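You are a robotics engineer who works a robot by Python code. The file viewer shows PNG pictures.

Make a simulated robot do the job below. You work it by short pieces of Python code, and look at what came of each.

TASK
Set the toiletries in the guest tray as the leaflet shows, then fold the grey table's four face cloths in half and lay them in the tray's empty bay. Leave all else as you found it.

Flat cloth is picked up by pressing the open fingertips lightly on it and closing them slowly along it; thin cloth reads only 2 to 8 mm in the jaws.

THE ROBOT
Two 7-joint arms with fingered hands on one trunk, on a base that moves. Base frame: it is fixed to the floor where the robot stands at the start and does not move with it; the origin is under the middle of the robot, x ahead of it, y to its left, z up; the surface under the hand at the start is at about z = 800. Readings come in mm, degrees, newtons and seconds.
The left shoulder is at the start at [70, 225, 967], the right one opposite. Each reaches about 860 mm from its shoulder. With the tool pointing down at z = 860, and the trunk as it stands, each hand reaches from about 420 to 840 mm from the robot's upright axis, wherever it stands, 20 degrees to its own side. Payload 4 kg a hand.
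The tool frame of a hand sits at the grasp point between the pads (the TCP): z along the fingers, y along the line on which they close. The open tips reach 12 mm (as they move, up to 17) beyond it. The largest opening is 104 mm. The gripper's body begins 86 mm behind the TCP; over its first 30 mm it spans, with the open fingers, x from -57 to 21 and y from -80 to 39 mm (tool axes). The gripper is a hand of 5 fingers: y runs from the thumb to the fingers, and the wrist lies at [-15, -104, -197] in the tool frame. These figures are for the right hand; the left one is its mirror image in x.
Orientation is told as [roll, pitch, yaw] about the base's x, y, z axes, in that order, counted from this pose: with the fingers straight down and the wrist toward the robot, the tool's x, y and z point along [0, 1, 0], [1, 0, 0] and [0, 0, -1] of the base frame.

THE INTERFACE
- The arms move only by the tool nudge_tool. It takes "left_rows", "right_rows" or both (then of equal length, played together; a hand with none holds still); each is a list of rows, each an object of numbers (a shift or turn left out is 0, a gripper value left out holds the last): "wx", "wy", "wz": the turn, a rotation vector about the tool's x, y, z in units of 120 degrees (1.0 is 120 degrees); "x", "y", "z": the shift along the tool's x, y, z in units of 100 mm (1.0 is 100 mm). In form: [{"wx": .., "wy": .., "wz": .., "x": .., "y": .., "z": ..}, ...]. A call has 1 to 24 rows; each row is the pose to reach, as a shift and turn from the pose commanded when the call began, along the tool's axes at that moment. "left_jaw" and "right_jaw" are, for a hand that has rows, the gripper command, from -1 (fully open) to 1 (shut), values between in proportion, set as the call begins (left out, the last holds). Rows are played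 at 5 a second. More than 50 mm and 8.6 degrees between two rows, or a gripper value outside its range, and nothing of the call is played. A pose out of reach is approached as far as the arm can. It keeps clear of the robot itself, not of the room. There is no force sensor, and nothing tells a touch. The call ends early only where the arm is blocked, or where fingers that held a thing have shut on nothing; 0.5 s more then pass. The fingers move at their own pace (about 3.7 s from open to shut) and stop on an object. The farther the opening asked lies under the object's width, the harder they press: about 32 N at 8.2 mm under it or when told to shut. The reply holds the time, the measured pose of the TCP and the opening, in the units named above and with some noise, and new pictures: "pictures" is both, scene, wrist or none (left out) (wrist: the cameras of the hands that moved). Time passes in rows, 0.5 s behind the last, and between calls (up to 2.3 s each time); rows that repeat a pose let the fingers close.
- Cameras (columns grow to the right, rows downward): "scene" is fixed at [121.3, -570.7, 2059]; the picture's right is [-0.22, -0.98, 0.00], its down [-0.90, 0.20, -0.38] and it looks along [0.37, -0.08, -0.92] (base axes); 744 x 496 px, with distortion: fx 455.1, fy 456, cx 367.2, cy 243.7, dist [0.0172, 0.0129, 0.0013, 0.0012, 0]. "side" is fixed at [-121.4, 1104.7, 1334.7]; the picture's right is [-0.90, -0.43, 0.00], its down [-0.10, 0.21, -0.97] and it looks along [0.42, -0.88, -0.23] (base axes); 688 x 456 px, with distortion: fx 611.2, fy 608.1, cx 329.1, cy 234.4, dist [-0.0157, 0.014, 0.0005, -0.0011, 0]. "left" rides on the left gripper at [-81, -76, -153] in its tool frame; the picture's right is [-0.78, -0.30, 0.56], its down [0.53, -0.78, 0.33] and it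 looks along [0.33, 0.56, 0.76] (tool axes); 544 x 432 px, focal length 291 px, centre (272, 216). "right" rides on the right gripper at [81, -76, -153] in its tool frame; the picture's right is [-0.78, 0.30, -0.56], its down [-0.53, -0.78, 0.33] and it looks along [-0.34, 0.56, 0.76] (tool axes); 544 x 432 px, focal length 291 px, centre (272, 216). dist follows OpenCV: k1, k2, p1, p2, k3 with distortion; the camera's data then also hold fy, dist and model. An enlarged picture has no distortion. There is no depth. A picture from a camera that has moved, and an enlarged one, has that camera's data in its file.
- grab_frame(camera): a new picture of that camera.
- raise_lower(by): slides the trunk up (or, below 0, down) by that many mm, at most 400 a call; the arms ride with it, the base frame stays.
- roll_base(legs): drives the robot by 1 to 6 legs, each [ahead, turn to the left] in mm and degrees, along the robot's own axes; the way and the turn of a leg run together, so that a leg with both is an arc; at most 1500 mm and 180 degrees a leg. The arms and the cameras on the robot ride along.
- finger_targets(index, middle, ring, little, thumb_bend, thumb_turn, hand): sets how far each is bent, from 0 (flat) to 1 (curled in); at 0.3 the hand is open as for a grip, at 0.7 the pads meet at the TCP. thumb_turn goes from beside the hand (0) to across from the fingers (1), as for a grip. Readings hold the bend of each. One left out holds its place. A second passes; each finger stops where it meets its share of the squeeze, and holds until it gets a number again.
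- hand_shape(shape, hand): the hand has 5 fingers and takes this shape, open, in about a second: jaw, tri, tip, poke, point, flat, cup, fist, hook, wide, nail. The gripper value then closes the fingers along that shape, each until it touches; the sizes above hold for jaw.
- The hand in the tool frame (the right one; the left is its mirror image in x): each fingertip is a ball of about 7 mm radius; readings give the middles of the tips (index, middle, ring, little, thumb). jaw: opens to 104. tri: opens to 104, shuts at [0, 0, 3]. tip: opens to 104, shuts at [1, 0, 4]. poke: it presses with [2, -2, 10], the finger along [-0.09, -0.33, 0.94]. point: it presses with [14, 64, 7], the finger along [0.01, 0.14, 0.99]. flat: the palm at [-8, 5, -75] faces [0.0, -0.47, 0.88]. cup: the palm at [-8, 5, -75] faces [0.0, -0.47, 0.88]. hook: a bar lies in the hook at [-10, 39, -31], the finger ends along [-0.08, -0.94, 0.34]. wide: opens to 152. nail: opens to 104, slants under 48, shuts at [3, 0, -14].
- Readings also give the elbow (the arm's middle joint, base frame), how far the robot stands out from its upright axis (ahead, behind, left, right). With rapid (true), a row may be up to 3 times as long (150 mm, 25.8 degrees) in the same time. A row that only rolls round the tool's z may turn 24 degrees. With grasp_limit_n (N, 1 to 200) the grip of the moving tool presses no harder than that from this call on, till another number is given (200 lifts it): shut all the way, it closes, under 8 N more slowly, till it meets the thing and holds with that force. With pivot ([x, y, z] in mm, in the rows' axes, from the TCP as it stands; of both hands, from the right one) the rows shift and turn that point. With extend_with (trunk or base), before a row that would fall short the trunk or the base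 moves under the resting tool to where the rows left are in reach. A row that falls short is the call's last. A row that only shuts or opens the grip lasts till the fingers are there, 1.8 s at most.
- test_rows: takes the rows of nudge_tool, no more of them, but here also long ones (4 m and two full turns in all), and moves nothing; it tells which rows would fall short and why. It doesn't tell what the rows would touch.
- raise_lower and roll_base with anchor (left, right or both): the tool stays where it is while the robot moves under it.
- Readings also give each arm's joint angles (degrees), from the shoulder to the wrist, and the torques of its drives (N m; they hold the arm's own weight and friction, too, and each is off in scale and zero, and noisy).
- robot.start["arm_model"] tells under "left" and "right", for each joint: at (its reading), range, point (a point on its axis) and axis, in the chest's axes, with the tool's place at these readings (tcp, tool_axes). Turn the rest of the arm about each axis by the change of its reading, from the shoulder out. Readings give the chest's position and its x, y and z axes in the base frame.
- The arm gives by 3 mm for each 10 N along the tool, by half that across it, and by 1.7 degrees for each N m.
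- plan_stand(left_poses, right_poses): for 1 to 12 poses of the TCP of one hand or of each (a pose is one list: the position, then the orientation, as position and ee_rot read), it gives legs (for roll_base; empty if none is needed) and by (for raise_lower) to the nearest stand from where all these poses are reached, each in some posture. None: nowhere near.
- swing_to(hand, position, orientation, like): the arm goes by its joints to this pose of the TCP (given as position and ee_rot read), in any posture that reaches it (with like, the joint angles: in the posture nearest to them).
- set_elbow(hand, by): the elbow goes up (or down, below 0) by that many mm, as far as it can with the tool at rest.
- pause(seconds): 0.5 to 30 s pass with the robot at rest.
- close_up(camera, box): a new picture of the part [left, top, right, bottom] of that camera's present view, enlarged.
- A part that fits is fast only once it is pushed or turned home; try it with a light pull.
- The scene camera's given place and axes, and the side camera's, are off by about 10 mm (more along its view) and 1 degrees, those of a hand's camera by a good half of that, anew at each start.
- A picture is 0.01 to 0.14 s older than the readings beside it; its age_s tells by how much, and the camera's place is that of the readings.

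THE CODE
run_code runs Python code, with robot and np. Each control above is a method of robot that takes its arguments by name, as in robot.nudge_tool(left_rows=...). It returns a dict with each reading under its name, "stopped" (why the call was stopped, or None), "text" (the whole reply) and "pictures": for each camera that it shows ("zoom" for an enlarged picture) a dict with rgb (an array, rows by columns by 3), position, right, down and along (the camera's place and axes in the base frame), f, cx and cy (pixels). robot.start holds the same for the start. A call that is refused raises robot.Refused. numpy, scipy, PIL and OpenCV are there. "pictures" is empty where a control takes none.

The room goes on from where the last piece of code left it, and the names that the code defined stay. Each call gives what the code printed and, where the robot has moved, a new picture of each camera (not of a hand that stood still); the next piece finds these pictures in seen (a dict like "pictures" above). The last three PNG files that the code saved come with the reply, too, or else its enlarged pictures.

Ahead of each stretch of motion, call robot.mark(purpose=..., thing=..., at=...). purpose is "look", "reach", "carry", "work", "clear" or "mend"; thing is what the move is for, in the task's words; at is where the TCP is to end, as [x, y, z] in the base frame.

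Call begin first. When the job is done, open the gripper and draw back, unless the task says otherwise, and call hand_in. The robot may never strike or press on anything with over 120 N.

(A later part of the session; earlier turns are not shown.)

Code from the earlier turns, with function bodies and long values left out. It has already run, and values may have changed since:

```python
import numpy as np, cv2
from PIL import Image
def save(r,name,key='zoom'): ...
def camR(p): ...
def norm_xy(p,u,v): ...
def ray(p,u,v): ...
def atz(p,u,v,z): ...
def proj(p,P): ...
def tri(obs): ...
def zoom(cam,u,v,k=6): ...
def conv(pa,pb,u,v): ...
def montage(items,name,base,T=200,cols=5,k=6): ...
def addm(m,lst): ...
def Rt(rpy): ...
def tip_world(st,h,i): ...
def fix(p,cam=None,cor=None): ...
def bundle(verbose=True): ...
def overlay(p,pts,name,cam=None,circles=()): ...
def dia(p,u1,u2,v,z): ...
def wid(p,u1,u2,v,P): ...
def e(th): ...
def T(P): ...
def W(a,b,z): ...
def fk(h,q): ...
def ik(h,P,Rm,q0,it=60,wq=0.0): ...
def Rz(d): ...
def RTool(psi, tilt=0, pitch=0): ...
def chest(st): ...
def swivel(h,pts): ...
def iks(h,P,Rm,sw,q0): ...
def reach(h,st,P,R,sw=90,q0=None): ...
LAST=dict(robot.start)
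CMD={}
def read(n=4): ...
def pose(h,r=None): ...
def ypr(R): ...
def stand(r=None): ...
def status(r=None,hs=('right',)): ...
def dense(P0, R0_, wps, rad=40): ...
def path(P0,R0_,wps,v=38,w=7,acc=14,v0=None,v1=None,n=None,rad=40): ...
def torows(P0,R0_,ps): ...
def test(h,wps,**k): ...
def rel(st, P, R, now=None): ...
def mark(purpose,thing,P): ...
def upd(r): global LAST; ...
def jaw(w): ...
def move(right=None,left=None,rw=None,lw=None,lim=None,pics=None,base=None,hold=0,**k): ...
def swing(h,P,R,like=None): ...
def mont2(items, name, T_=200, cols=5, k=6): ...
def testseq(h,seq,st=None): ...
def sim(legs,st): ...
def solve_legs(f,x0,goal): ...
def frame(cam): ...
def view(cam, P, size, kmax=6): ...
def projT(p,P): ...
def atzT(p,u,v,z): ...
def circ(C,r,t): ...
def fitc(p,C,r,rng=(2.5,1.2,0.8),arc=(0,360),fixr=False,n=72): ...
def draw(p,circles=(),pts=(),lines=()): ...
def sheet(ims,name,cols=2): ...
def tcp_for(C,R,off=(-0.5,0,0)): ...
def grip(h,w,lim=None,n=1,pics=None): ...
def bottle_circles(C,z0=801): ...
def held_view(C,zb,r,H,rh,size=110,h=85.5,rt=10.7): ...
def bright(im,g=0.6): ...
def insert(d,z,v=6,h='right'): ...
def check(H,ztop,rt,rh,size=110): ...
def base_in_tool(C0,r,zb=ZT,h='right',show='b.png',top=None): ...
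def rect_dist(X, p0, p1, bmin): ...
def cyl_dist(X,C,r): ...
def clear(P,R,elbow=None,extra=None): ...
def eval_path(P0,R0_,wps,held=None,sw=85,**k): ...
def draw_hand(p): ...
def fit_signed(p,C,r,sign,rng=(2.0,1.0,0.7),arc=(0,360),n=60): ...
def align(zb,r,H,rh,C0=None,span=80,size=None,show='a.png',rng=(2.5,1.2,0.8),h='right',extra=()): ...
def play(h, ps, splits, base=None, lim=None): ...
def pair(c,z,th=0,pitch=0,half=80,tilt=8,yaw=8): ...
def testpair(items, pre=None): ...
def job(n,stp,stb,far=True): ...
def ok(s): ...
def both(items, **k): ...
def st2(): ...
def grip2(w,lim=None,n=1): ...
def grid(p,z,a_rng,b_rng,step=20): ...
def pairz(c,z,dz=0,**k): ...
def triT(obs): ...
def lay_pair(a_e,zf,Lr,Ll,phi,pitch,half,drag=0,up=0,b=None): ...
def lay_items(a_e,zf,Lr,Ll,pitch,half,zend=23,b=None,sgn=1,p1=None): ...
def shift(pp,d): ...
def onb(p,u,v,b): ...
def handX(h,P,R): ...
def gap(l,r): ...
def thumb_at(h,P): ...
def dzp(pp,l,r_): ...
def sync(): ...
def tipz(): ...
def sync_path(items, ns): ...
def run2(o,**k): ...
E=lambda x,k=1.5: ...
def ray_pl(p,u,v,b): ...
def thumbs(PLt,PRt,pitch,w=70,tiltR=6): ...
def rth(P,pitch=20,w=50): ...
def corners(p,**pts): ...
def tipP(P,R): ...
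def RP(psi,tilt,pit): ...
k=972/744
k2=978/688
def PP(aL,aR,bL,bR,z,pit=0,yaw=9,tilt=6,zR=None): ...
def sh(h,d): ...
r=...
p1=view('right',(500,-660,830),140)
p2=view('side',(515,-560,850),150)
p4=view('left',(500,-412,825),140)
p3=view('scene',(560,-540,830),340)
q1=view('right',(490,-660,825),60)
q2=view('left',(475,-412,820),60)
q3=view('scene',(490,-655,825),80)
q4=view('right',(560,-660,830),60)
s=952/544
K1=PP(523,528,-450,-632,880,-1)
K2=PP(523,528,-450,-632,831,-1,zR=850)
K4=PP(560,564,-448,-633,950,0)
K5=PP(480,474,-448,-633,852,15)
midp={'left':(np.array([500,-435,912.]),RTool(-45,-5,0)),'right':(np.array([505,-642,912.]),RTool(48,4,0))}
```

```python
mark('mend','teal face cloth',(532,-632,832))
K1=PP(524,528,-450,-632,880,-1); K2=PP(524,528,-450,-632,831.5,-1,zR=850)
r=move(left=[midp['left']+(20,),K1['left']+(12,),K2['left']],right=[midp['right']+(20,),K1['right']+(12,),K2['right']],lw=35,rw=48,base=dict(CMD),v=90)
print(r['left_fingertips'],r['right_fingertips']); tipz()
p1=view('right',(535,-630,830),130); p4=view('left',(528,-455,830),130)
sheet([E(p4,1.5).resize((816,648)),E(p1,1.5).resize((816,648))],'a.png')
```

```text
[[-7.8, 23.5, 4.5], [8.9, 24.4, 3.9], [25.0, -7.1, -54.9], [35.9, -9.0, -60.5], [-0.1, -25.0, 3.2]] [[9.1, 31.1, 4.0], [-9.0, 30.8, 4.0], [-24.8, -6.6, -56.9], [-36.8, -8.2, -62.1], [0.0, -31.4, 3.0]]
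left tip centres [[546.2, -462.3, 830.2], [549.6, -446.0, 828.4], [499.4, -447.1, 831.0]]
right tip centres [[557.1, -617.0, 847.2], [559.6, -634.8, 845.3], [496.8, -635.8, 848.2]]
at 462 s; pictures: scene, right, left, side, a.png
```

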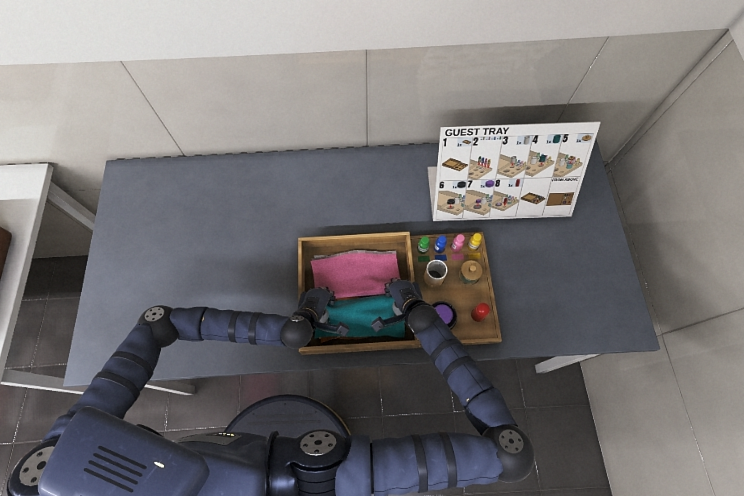

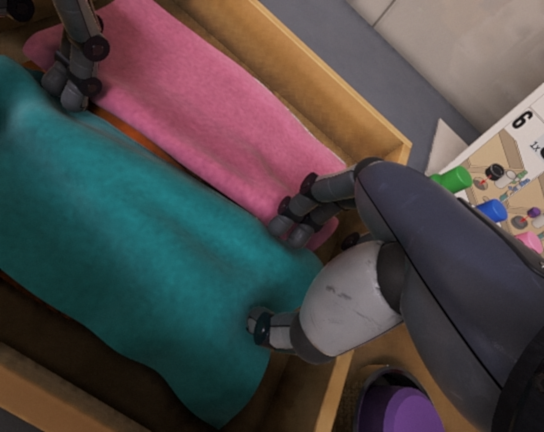

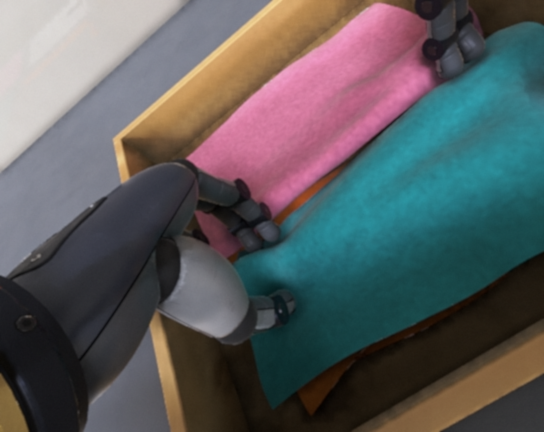

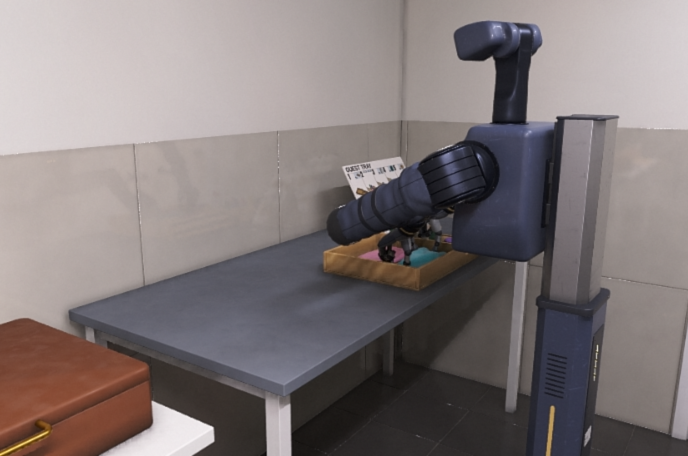

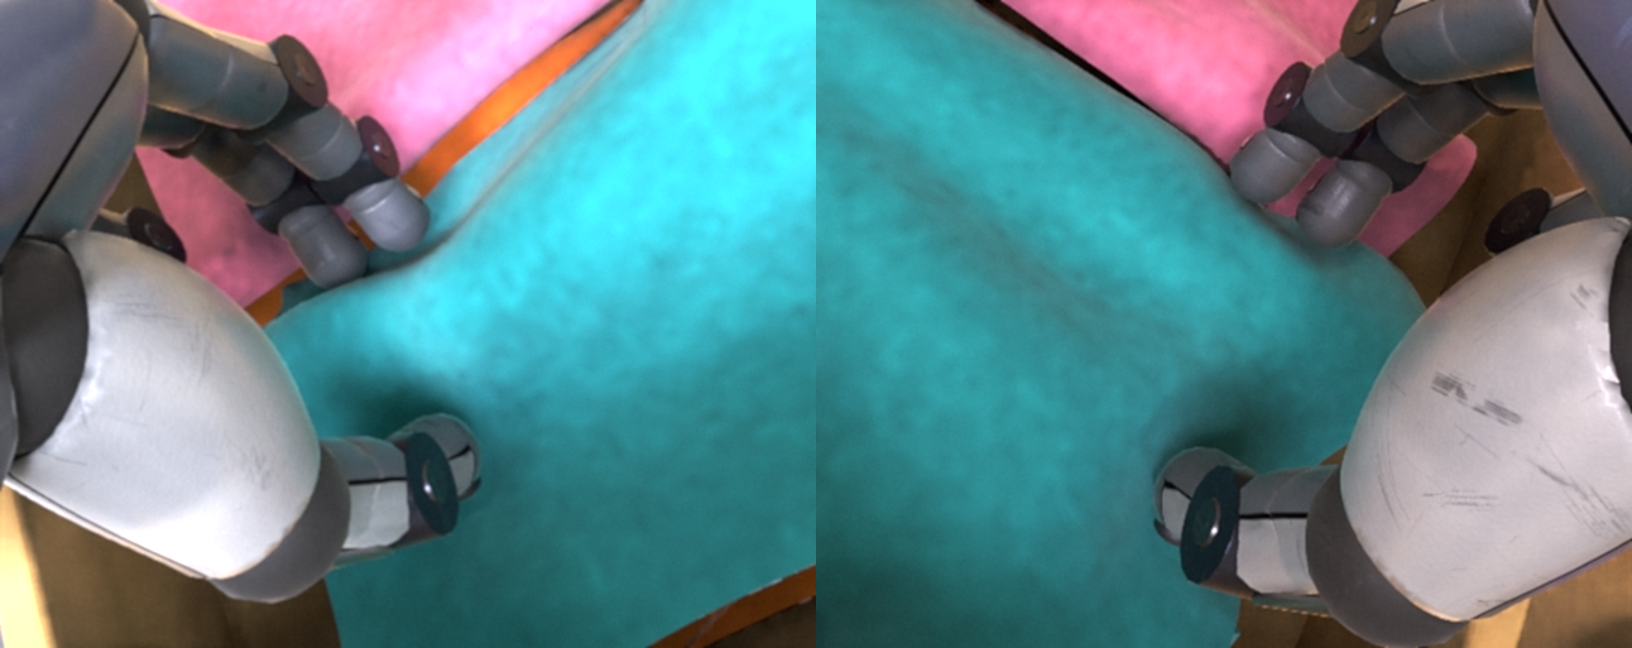

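```python
L0,R0c=CMD['left'],CMD['right']
dl=[(0,0,-1),(0,0,-1.5),(0,0,-1.5),(-1,0,-1.5),(-2,0,-1),(-3,0,-1),(-3,0,-1),(-3,0,-1),(-3,0,-1)]
dr=[(2,0,-6),(4.5,0,-13),(6.5,0,-18),(6,0,-19),(5,0,-19),(4,0,-18.5),(3,0,-18.5),(3,0,-18.5),(3,0,-18.5)]
o={'left':[(L0[0]+np.array(d,float),L0[1]) for d in dl],'right':[(R0c[0]+np.array(d,float),R0c[1]) for d in dr]}
r=run2(o,left_jaw=1.0,right_jaw=1.0,grasp_limit_n=10)
print(r['left_fingertips'],r['right_fingertips']); tipz()
p1=view('right',(535,-630,830),130); p4=view('left',(528,-455,830),130)
sheet([E(p4,1.5).resize((816,648)),E(p1,1.5).resize((816,648))],'a.png')
```

```text
[[-9.6, 7.1, 5.2], [8.2, 10.5, 3.5], [25.1, -7.2, -60.8], [35.9, -8.7, -67.6], [1.2, -12.4, 3.1]] [[10.2, 3.2, 3.7], [-8.5, 7.5, 4.3], [-24.8, -6.6, -56.9], [-36.8, -8.2, -62.1], [0.1, -20.1, 4.1]]
left tip centres [[526.1, -462.4, 828.9], [532.2, -445.3, 827.9], [508.6, -448.6, 829.8]]
right tip centres [[533.7, -619.8, 831.6], [540.8, -637.4, 829.0], [512.2, -633.3, 830.5]]
at 464 s; pictures: scene, right, left, side, a.png
```

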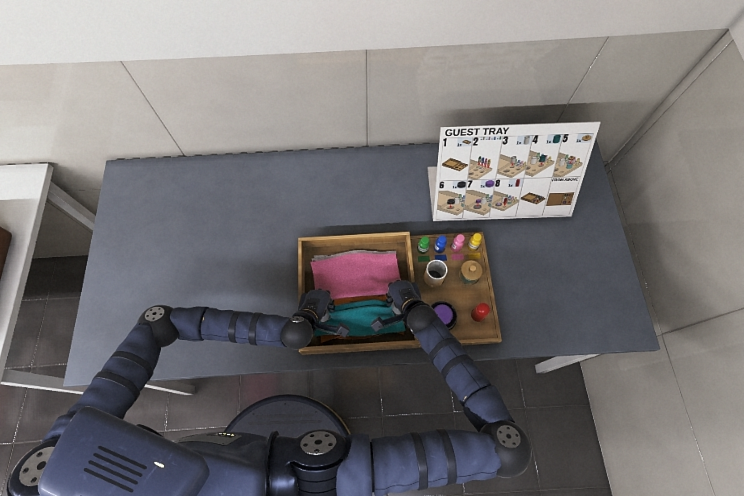

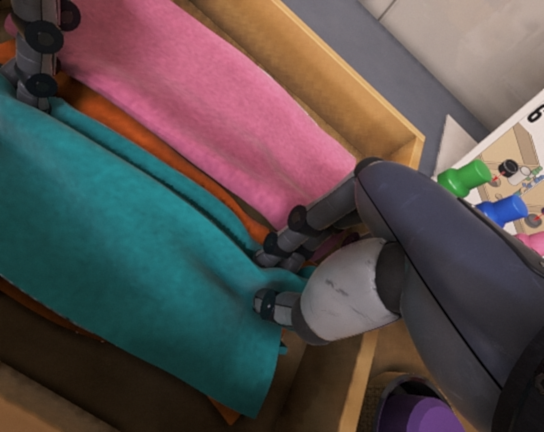

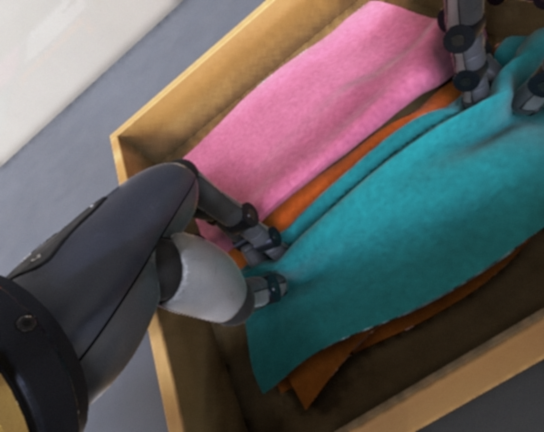

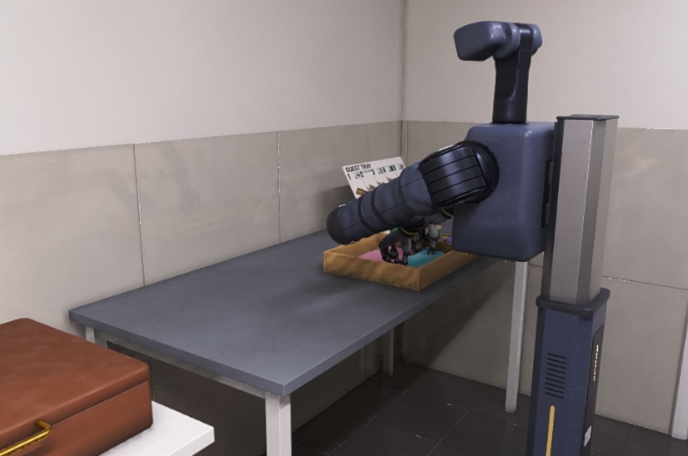

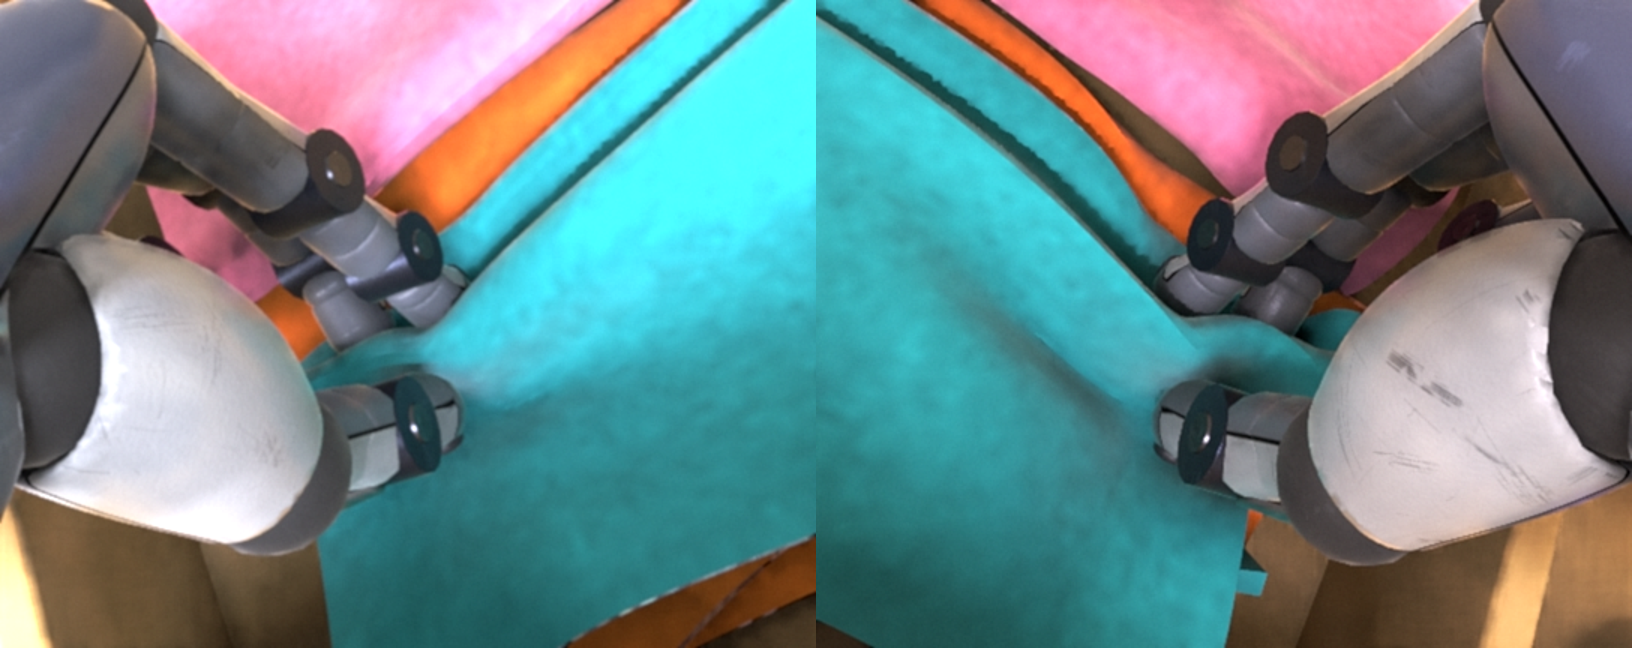

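```python
K3=PP(526,534,-449,-632,885,-1); K4=PP(550,556,-447,-633,955,0)
mark('mend','teal face cloth',(556,-633,955))
r=both([(K3,25),(K4,)],base=dict(CMD),v=80,lim=15)
print(r['left_fingertips'],r['right_fingertips']); tipz()
p1=view('right',(545,-590,890),240); p2=view('side',(550,-540,900),200); p4=view('left',(545,-490,890),240); p3=view('scene',(520,-540,860),330)
sheet([E(p4,1.4).resize((816,648)),E(p1,1.4).resize((816,648))],'a.png'); sheet([E(p3,1.3).resize((972,648)),E(p2,1.3).resize((978,648))],'b.png')
```

```text
[[-9.6, 6.6, 5.0], [7.8, 9.0, 2.9], [24.0, -4.0, -64.7], [36.4, -4.6, -71.4], [0.5, -10.2, 2.7]] [[11.6, -0.1, 3.1], [-11.7, 3.0, 4.1], [-24.4, -5.9, -65.4], [-36.5, -4.8, -70.2], [0.9, -15.5, 3.6]]
left tip centres [[555.0, -458.6, 951.6], [560.0, -441.6, 951.2], [540.0, -445.8, 952.5]]
right tip centres [[553.7, -620.2, 953.1], [560.3, -642.6, 949.7], [540.1, -633.1, 951.5]]
at 466 s; pictures: scene, right, left, side, a.png, b.png
```

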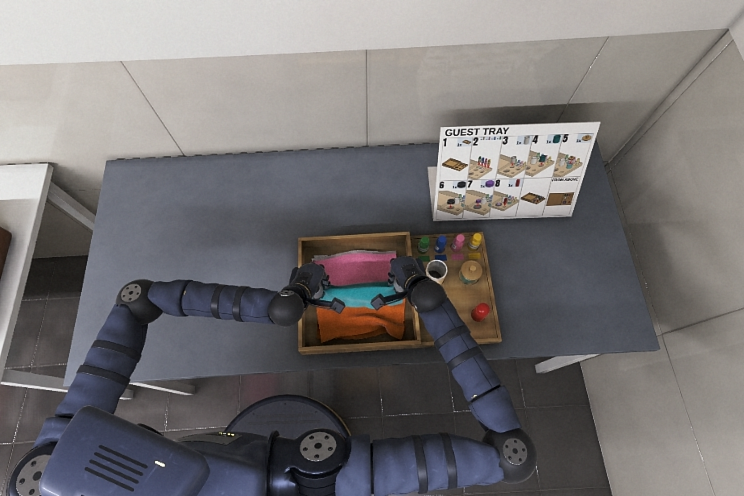

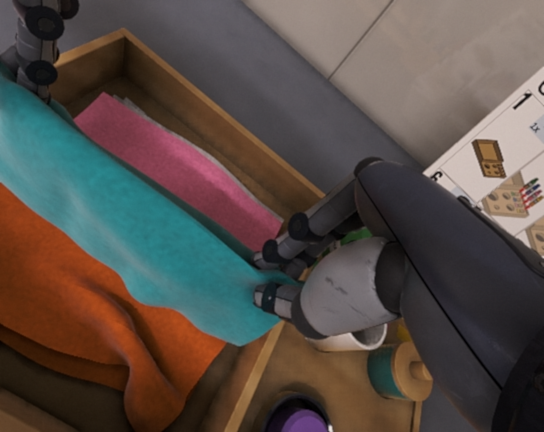

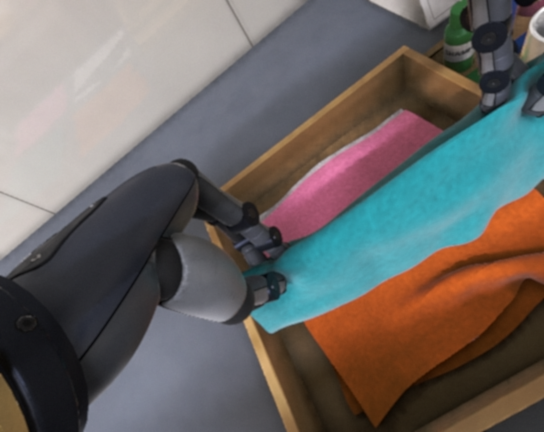

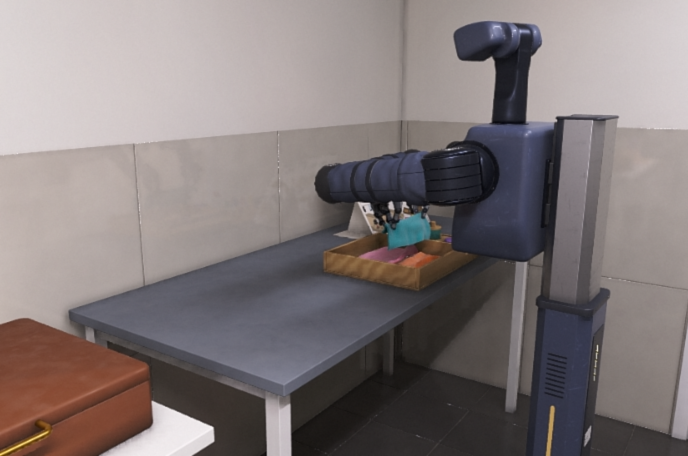

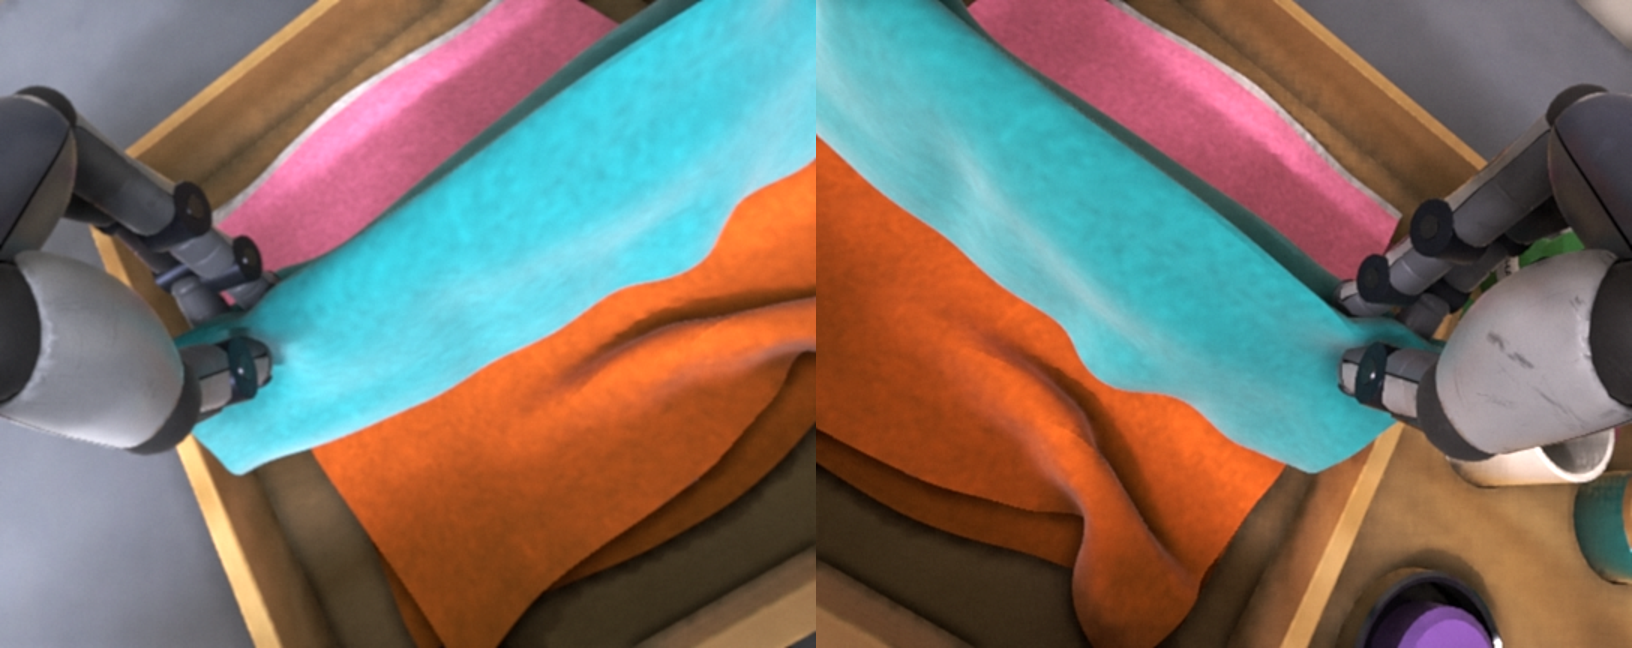

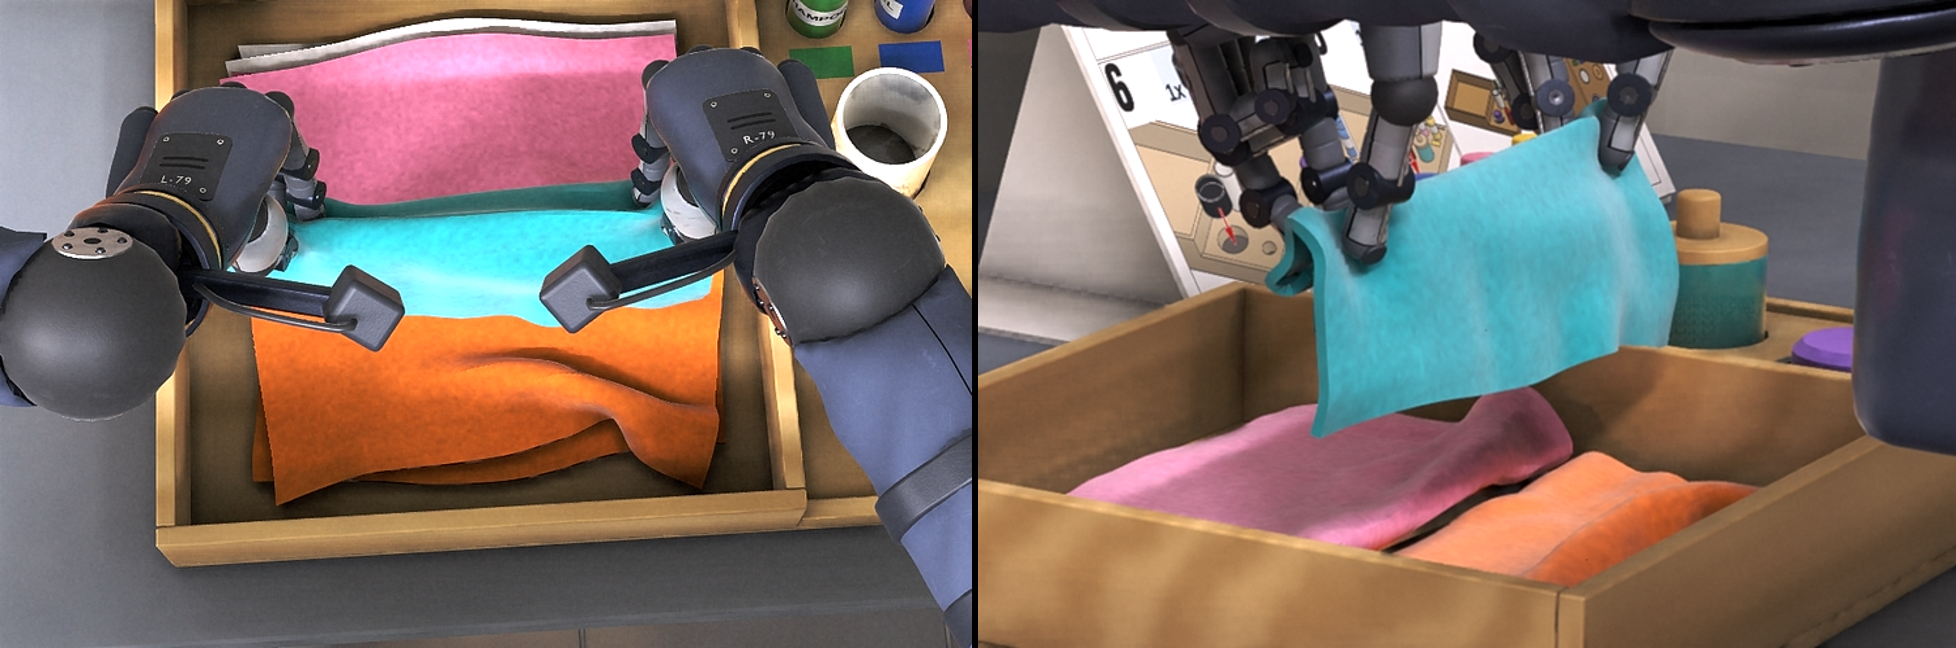

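```python
print('L corner',triT([(p4,243/1.5,476/1.5),(p2,(1318-978)/k2,436/k2)]))
print('R corner',triT([(p1,(1316-816)/1.5,472/1.5),(p2,(1668-978)/k2,345/k2)]))
print('mid wave',triT([(p1,(1115-816)/1.5,388/1.5),(p4,712/1.5,255/1.5)]))
for nm,uv,z in [('o top L',(277,505),812),('o bot L',(252,481),811),('o top R',(706,490),815),('o bot R',(727,442),811),('o edge in',(615,418),818),('o ridge',(560,375),838),('o bot mid',(470,484),811)]:
    print(nm,np.round(atzT(p3,uv[0]/k,uv[1]/k,z),1))
```

```text
L corner (array([ 533.6, -405.9,  890. ]), [1.1, 1.1])
R corner (array([ 529. , -662.3,  870.3]), [0.2, 0.2])
mid wave (array([ 508.7, -579.2,  894.9]), [1.0, 1.0])
o top L [ 445.9 -428.1  812. ]
o bot L [ 459.2 -415.4  811. ]
o top R [ 439.8 -648.4  815. ]
o bot R [ 464.6 -661.8  811. ]
o edge in [ 479.1 -604.4  818. ]
o ridge [ 498.7 -577.   838. ]
o bot mid [ 450.9 -527.6  811. ]
at 466 s; pictures: none, as the robot has not moved
```

```python
S1=PP(576,588,-448,-633,908,0,zR=932); S2=PP(569,581,-449,-633,887,3,zR=913); S3=PP(548,553,-449,-633,880,7,zR=904); S4=PP(524,521,-449,-633,865,11,zR=883); S5=PP(503,496,-449,-634,847,15,zR=859)
o=sync_path([(S1,),(S2,),(S3,),(S4,),(S5,)],[4,2,2,3,4])
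print(round(min(gap(l,r_) for l,r_ in zip(o['left'],o['right'])),1))
for h in ('left','right'):
    X,rr=handX(h,*S5[h]); m=X[:,0]-rr<426; print(h,'over near wall: lowest',(X[m,2]-rr[m]).min())
mark('mend','teal face cloth',(496,-634,859))
r=run2(o); tipz()
p1=view('right',(520,-580,835),240); p2=view('side',(515,-560,850),150); p4=view('left',(520,-500,835),240); p3=view('scene',(520,-540,830),240)
sheet([E(p4,1.5).resize((816,648)),E(p1,1.5).resize((816,648))],'a.png'); sheet([E(p3,1.4).resize((972,648)),E(p2,1.3).resize((978,648))],'b.png')
```

```text
40.6
left over near wall: lowest 930.3625042093321
right over near wall: lowest 911.5424214295997
left tip centres [[508.1, -462.1, 845.7], [514.5, -444.2, 846.6], [494.6, -448.2, 843.3]]
right tip centres [[494.8, -621.2, 857.3], [502.9, -642.0, 856.3], [482.1, -634.0, 852.2]]
at 470 s; pictures: scene, right, left, side, a.png, b.png
```

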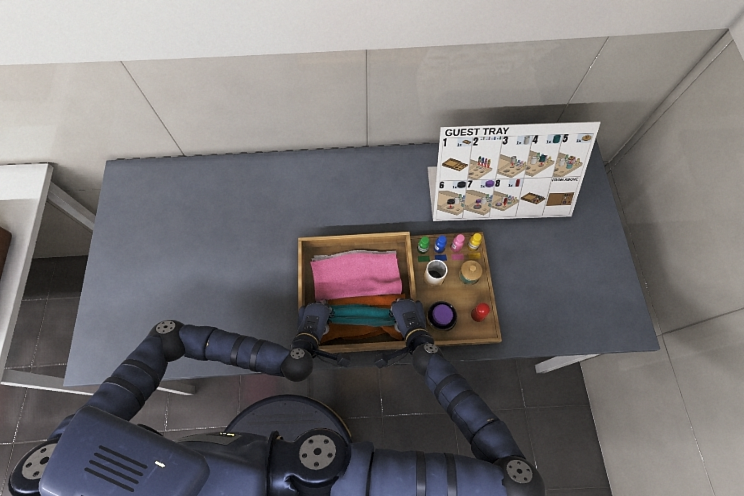

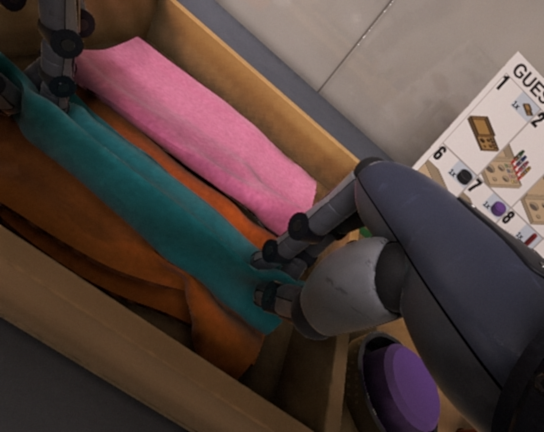

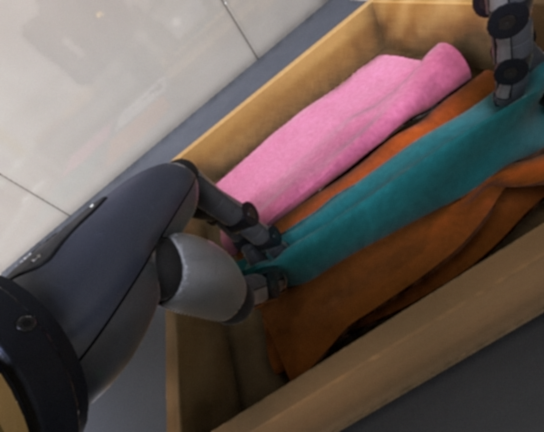

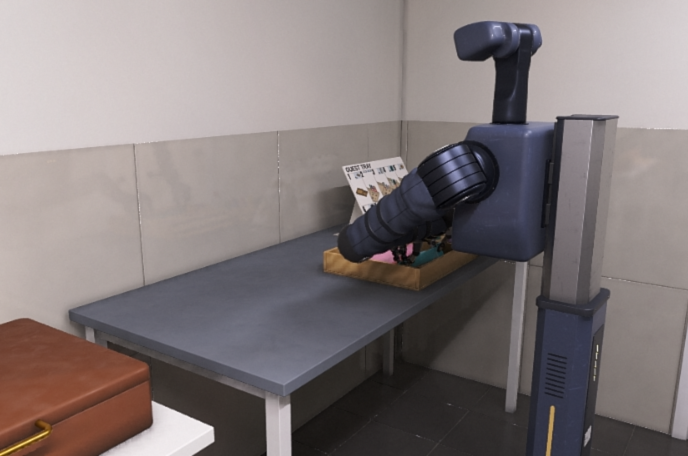

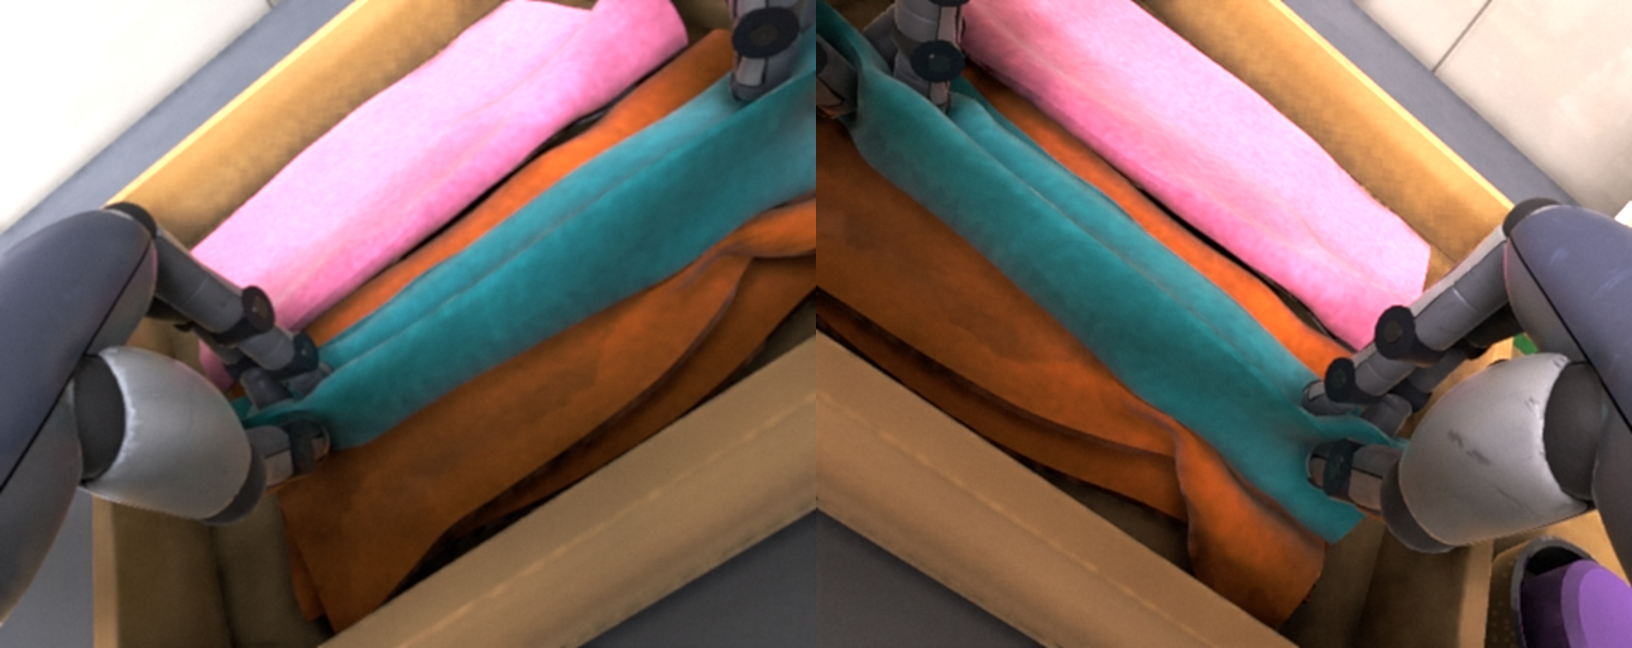

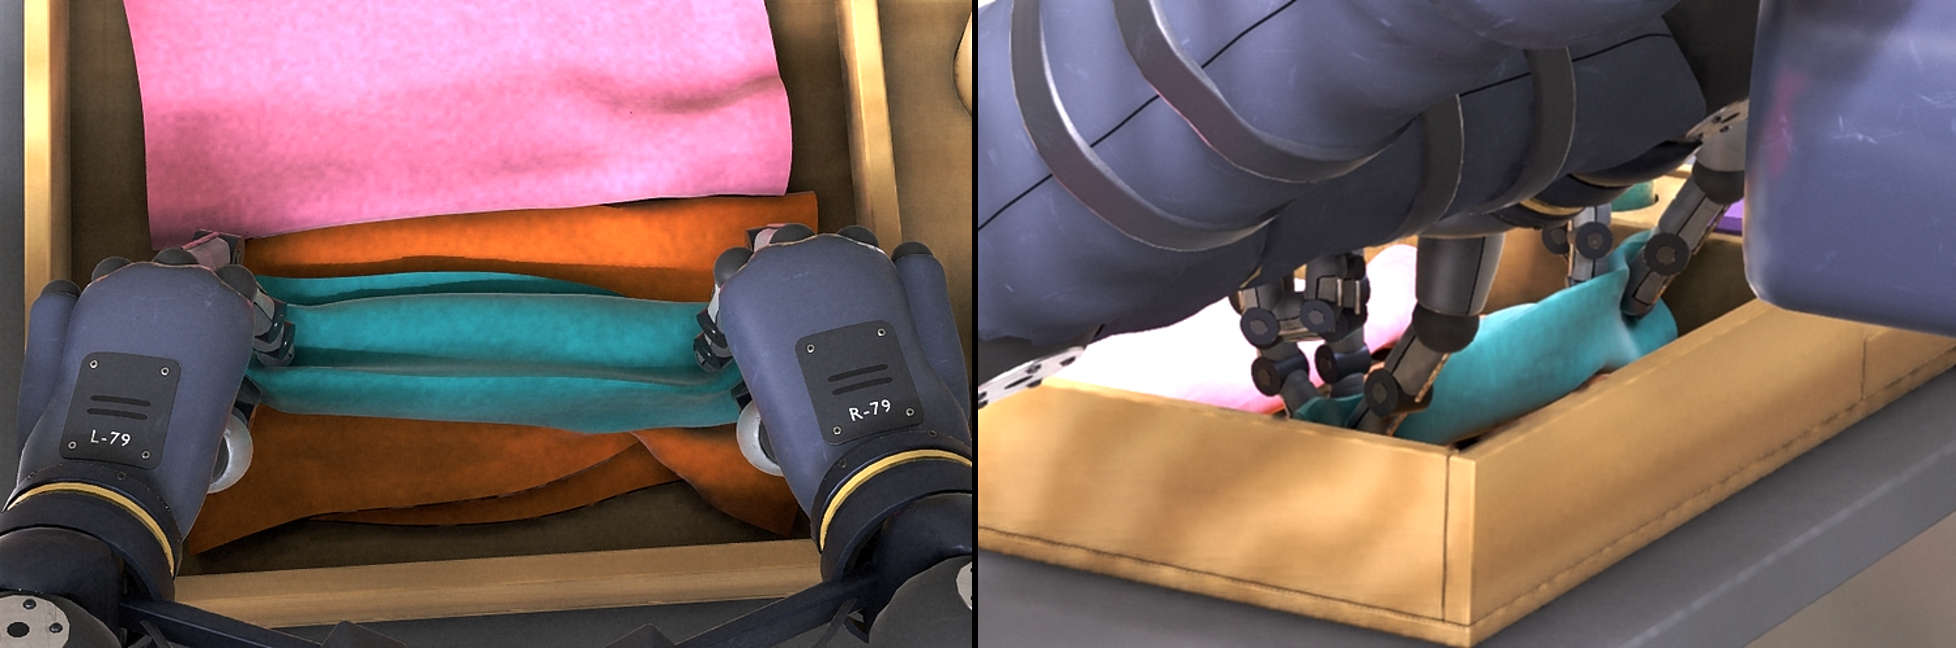

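```python
mark('clear','teal face cloth',(485,-640,935))
r=move(left=[sh('left',(0,0,5))],right=[sh('right',(0,0,5))],lw=32,rw=32,base=dict(CMD),n=4)
U1=PP(490,484,-449,-634,885,12,zR=895); U2=PP(490,490,-425,-655,945,0)
r=both([(U1,15),(U2,)],base=dict(CMD),v=80)
p1=view('right',(500,-580,835),260); p2=view('side',(515,-560,850),150); p4=view('left',(500,-500,835),260); p3=view('scene',(520,-540,830),240)
sheet([E(p4,1.5).resize((816,648)),E(p1,1.5).resize((816,648))],'a.png'); sheet([E(p3,1.4).resize((972,648)),E(p2,1.3).resize((978,648))],'b.png')
```

```text
at 473 s; pictures: scene, right, left, side, a.png, b.png
```

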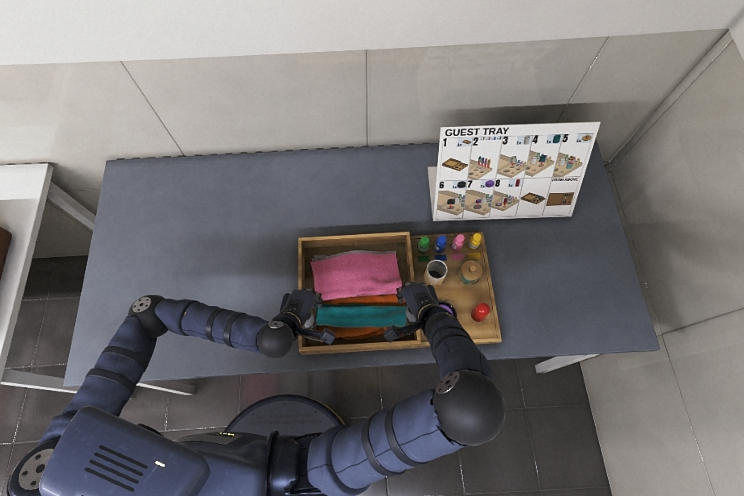

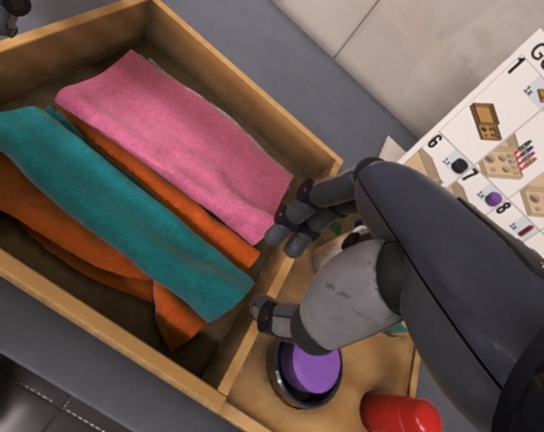

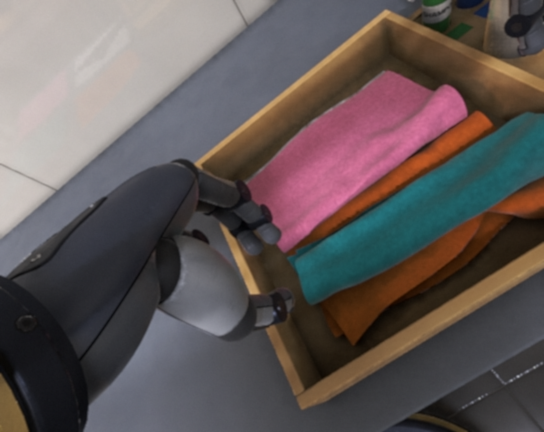

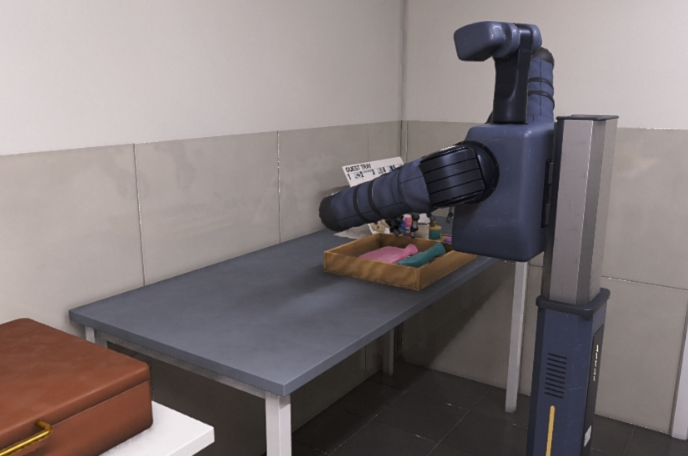

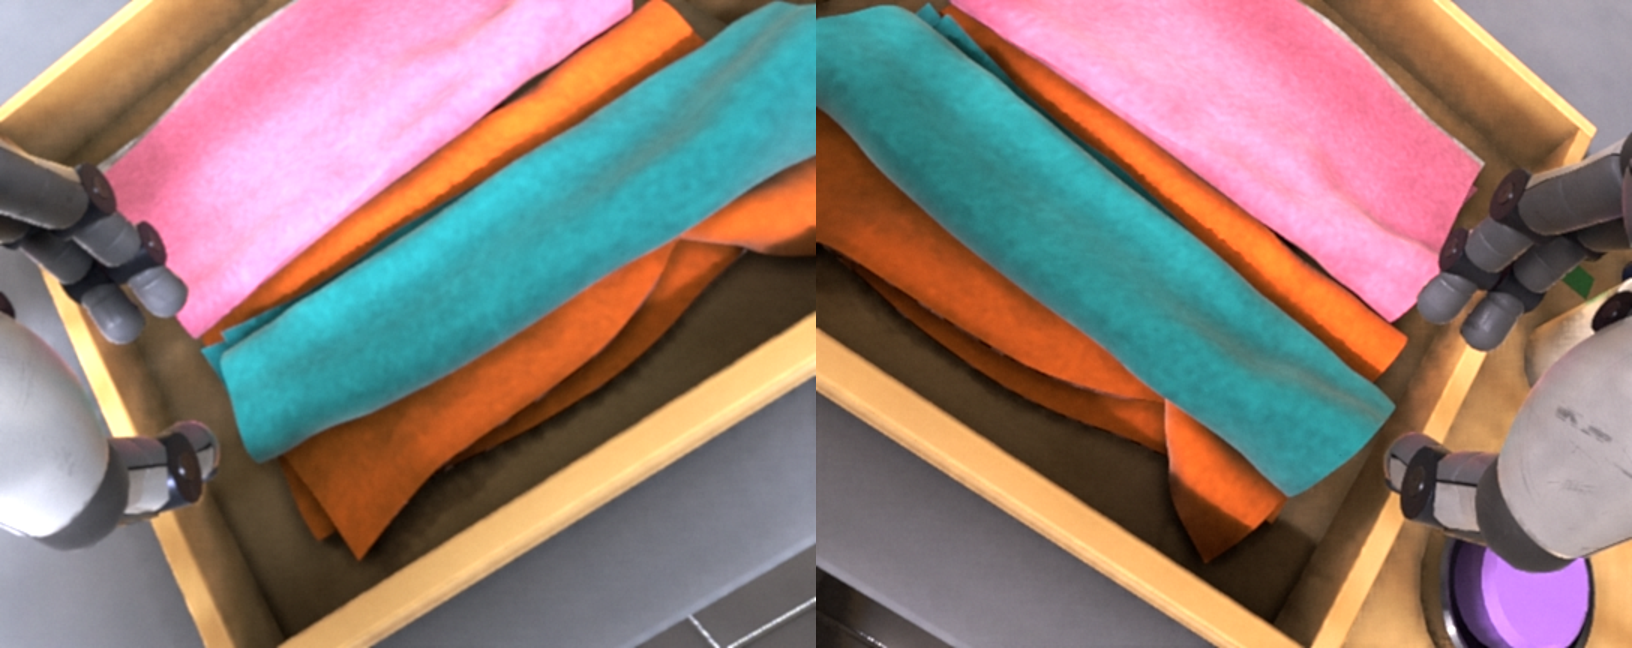

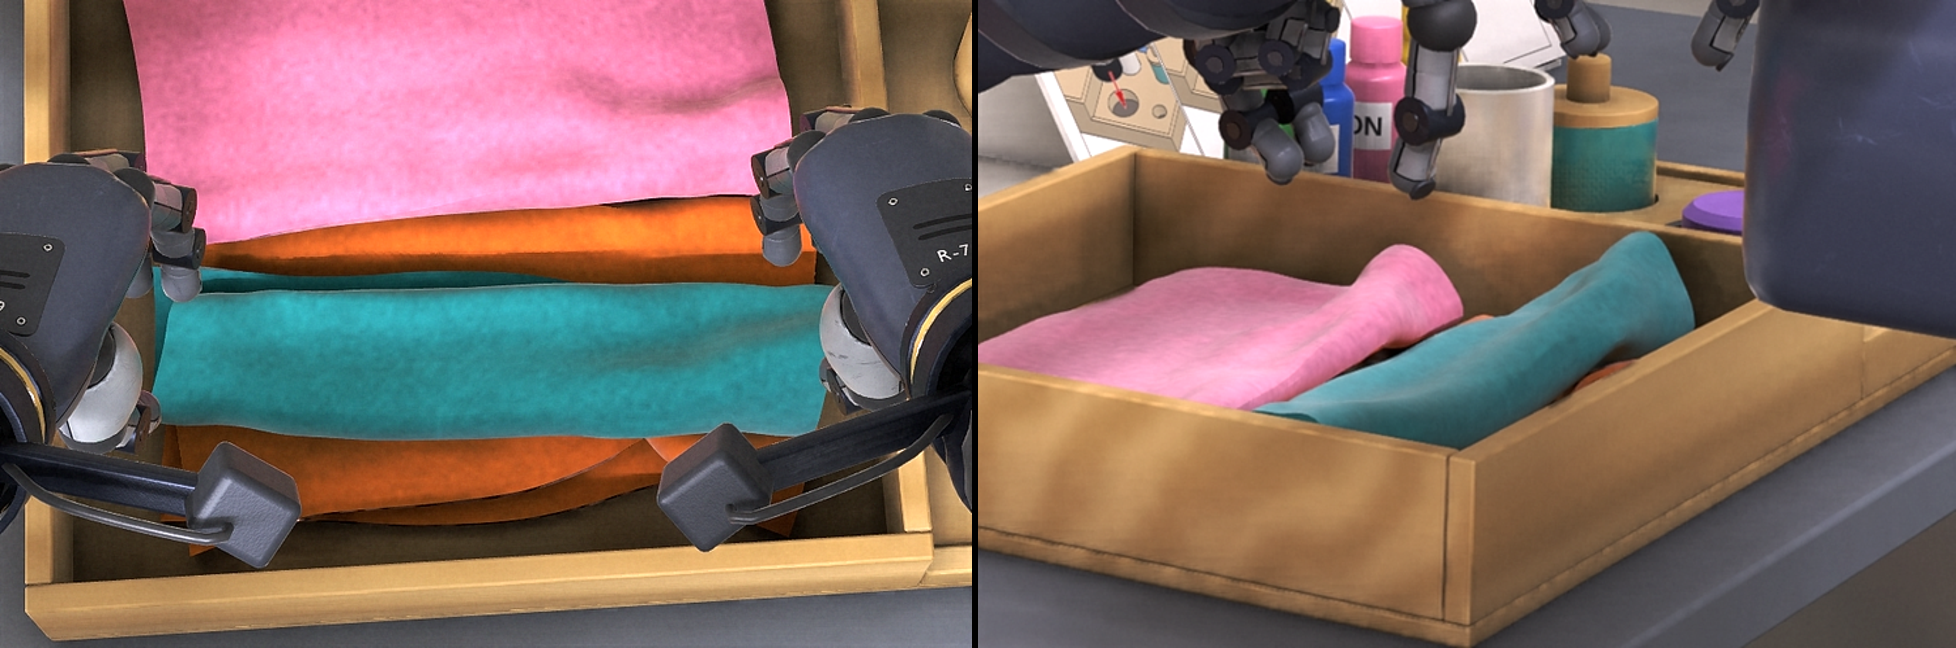

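```python
print('R near',triT([(p1,(1290-816)/1.5,497/1.5),(p2,(1692-978)/k2,310/k2)]))
print('R crease',triT([(p1,(1394-816)/1.5,407/1.5),(p4,778/1.5,2/1.5)]))
print('L crease',triT([(p4,226/1.5,353/1.5),(p1,(895-816)/1.5,6/1.5)]))
print('L upper corner',triT([(p4,224/1.5,331/1.5),(p1,(942-816)/1.5,18/1.5)]))
print('L lower corner',triT([(p4,203/1.5,350/1.5),(p1,(930-816)/1.5,4/1.5)]))
for uv in [(1645,232),(1600,258),(1550,292),(1495,320),(1420,348),(1340,385),(1290,405)]:
    print(uv,[np.round(onb(p2,(uv[0]-978)/k2,uv[1]/k2,b),0).tolist() for b in (-660,-620,-580,-540,-500,-460)])
for uv in [(200,298),(200,425),(350,290),(350,438),(500,288),(500,437),(650,283),(650,437),(800,285),(800,433),(350,271),(200,268)]:
    print(uv,np.round(atzT(p3,uv[0]/k,uv[1]/k,842),0),end='; ')
print(); print(LAST['right_joint angles'],LAST['right_elbow'],LAST['left_joint angles'],LAST['left_elbow'])
```

```text
R near (array([ 468.8, -654.8,  841.7]), [0.6, 0.6])
R crease (array([ 517.9, -670.2,  852.9]), [0.2, 0.2])
L crease (array([ 527.2, -430.3,  856.1]), [0.7, 0.7])
L upper corner (array([ 543.5, -432.1,  840.5]), [1.2, 1.2])
L lower corner (array([ 550.2, -416.8,  827.7]), [0.4, 0.4])
(1645, 232) [[492.0, -660.0, 867.0], [474.0, -620.0, 878.0], [455.0, -580.0, 889.0], [437.0, -540.0, 900.0], [419.0, -500.0, 911.0], [401.0, -460.0, 922.0]]
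(1600, 258) [[510.0, -660.0, 855.0], [491.0, -620.0, 866.0], [473.0, -580.0, 877.0], [454.0, -540.0, 888.0], [435.0, -500.0, 900.0], [417.0, -460.0, 911.0]]
(1550, 292) [[530.0, -660.0, 838.0], [511.0, -620.0, 850.0], [492.0, -580.0, 862.0], [473.0, -540.0, 873.0], [453.0, -500.0, 885.0], [434.0, -460.0, 897.0]]
(1495, 320) [[553.0, -660.0, 824.0], [533.0, -620.0, 836.0], [513.0, -580.0, 848.0], [494.0, -540.0, 860.0], [474.0, -500.0, 872.0], [454.0, -460.0, 884.0]]
(1420, 348) [[584.0, -660.0, 808.0], [564.0, -620.0, 820.0], [543.0, -580.0, 832.0], [523.0, -540.0, 845.0], [503.0, -500.0, 857.0], [482.0, -460.0, 870.0]]
(1340, 385) [[618.0, -660.0, 787.0], [597.0, -620.0, 800.0], [576.0, -580.0, 813.0], [555.0, -540.0, 826.0], [534.0, -500.0, 839.0], [513.0, -460.0, 852.0]]
(1290, 405) [[640.0, -660.0, 776.0], [619.0, -620.0, 789.0], [597.0, -580.0, 802.0], [575.0, -540.0, 815.0], [554.0, -500.0, 828.0], [532.0, -460.0, 841.0]]
(200, 298) [ 534. -435.  842.]; (200, 425) [ 487. -434.  842.]; (350, 290) [ 534. -491.  842.]; (350, 438) [ 479. -488.  842.]; (500, 288) [ 531. -546.  842.]; (500, 437) [ 476. -543.  842.]; (650, 283) [ 530. -601.  842.]; (650, 437) [ 472. -597.  842.]; (800, 285) [ 525. -657.  842.]; (800, 433) [ 471. -652.  842.]; (350, 271) [ 541. -491.  842.]; (200, 268) [ 545. -435.  842.]; 
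[-16.5, 139.7, -33.8, 122.3, 72.4, 14.5, 50.6] [121.0, -709.0, 1407.0] [69.3, -7.0, -81.9, 104.4, 33.5, -101.7, 94.4] [458.0, -154.0, 1065.0]
at 473 s; pictures: none, as the robot has not moved
```

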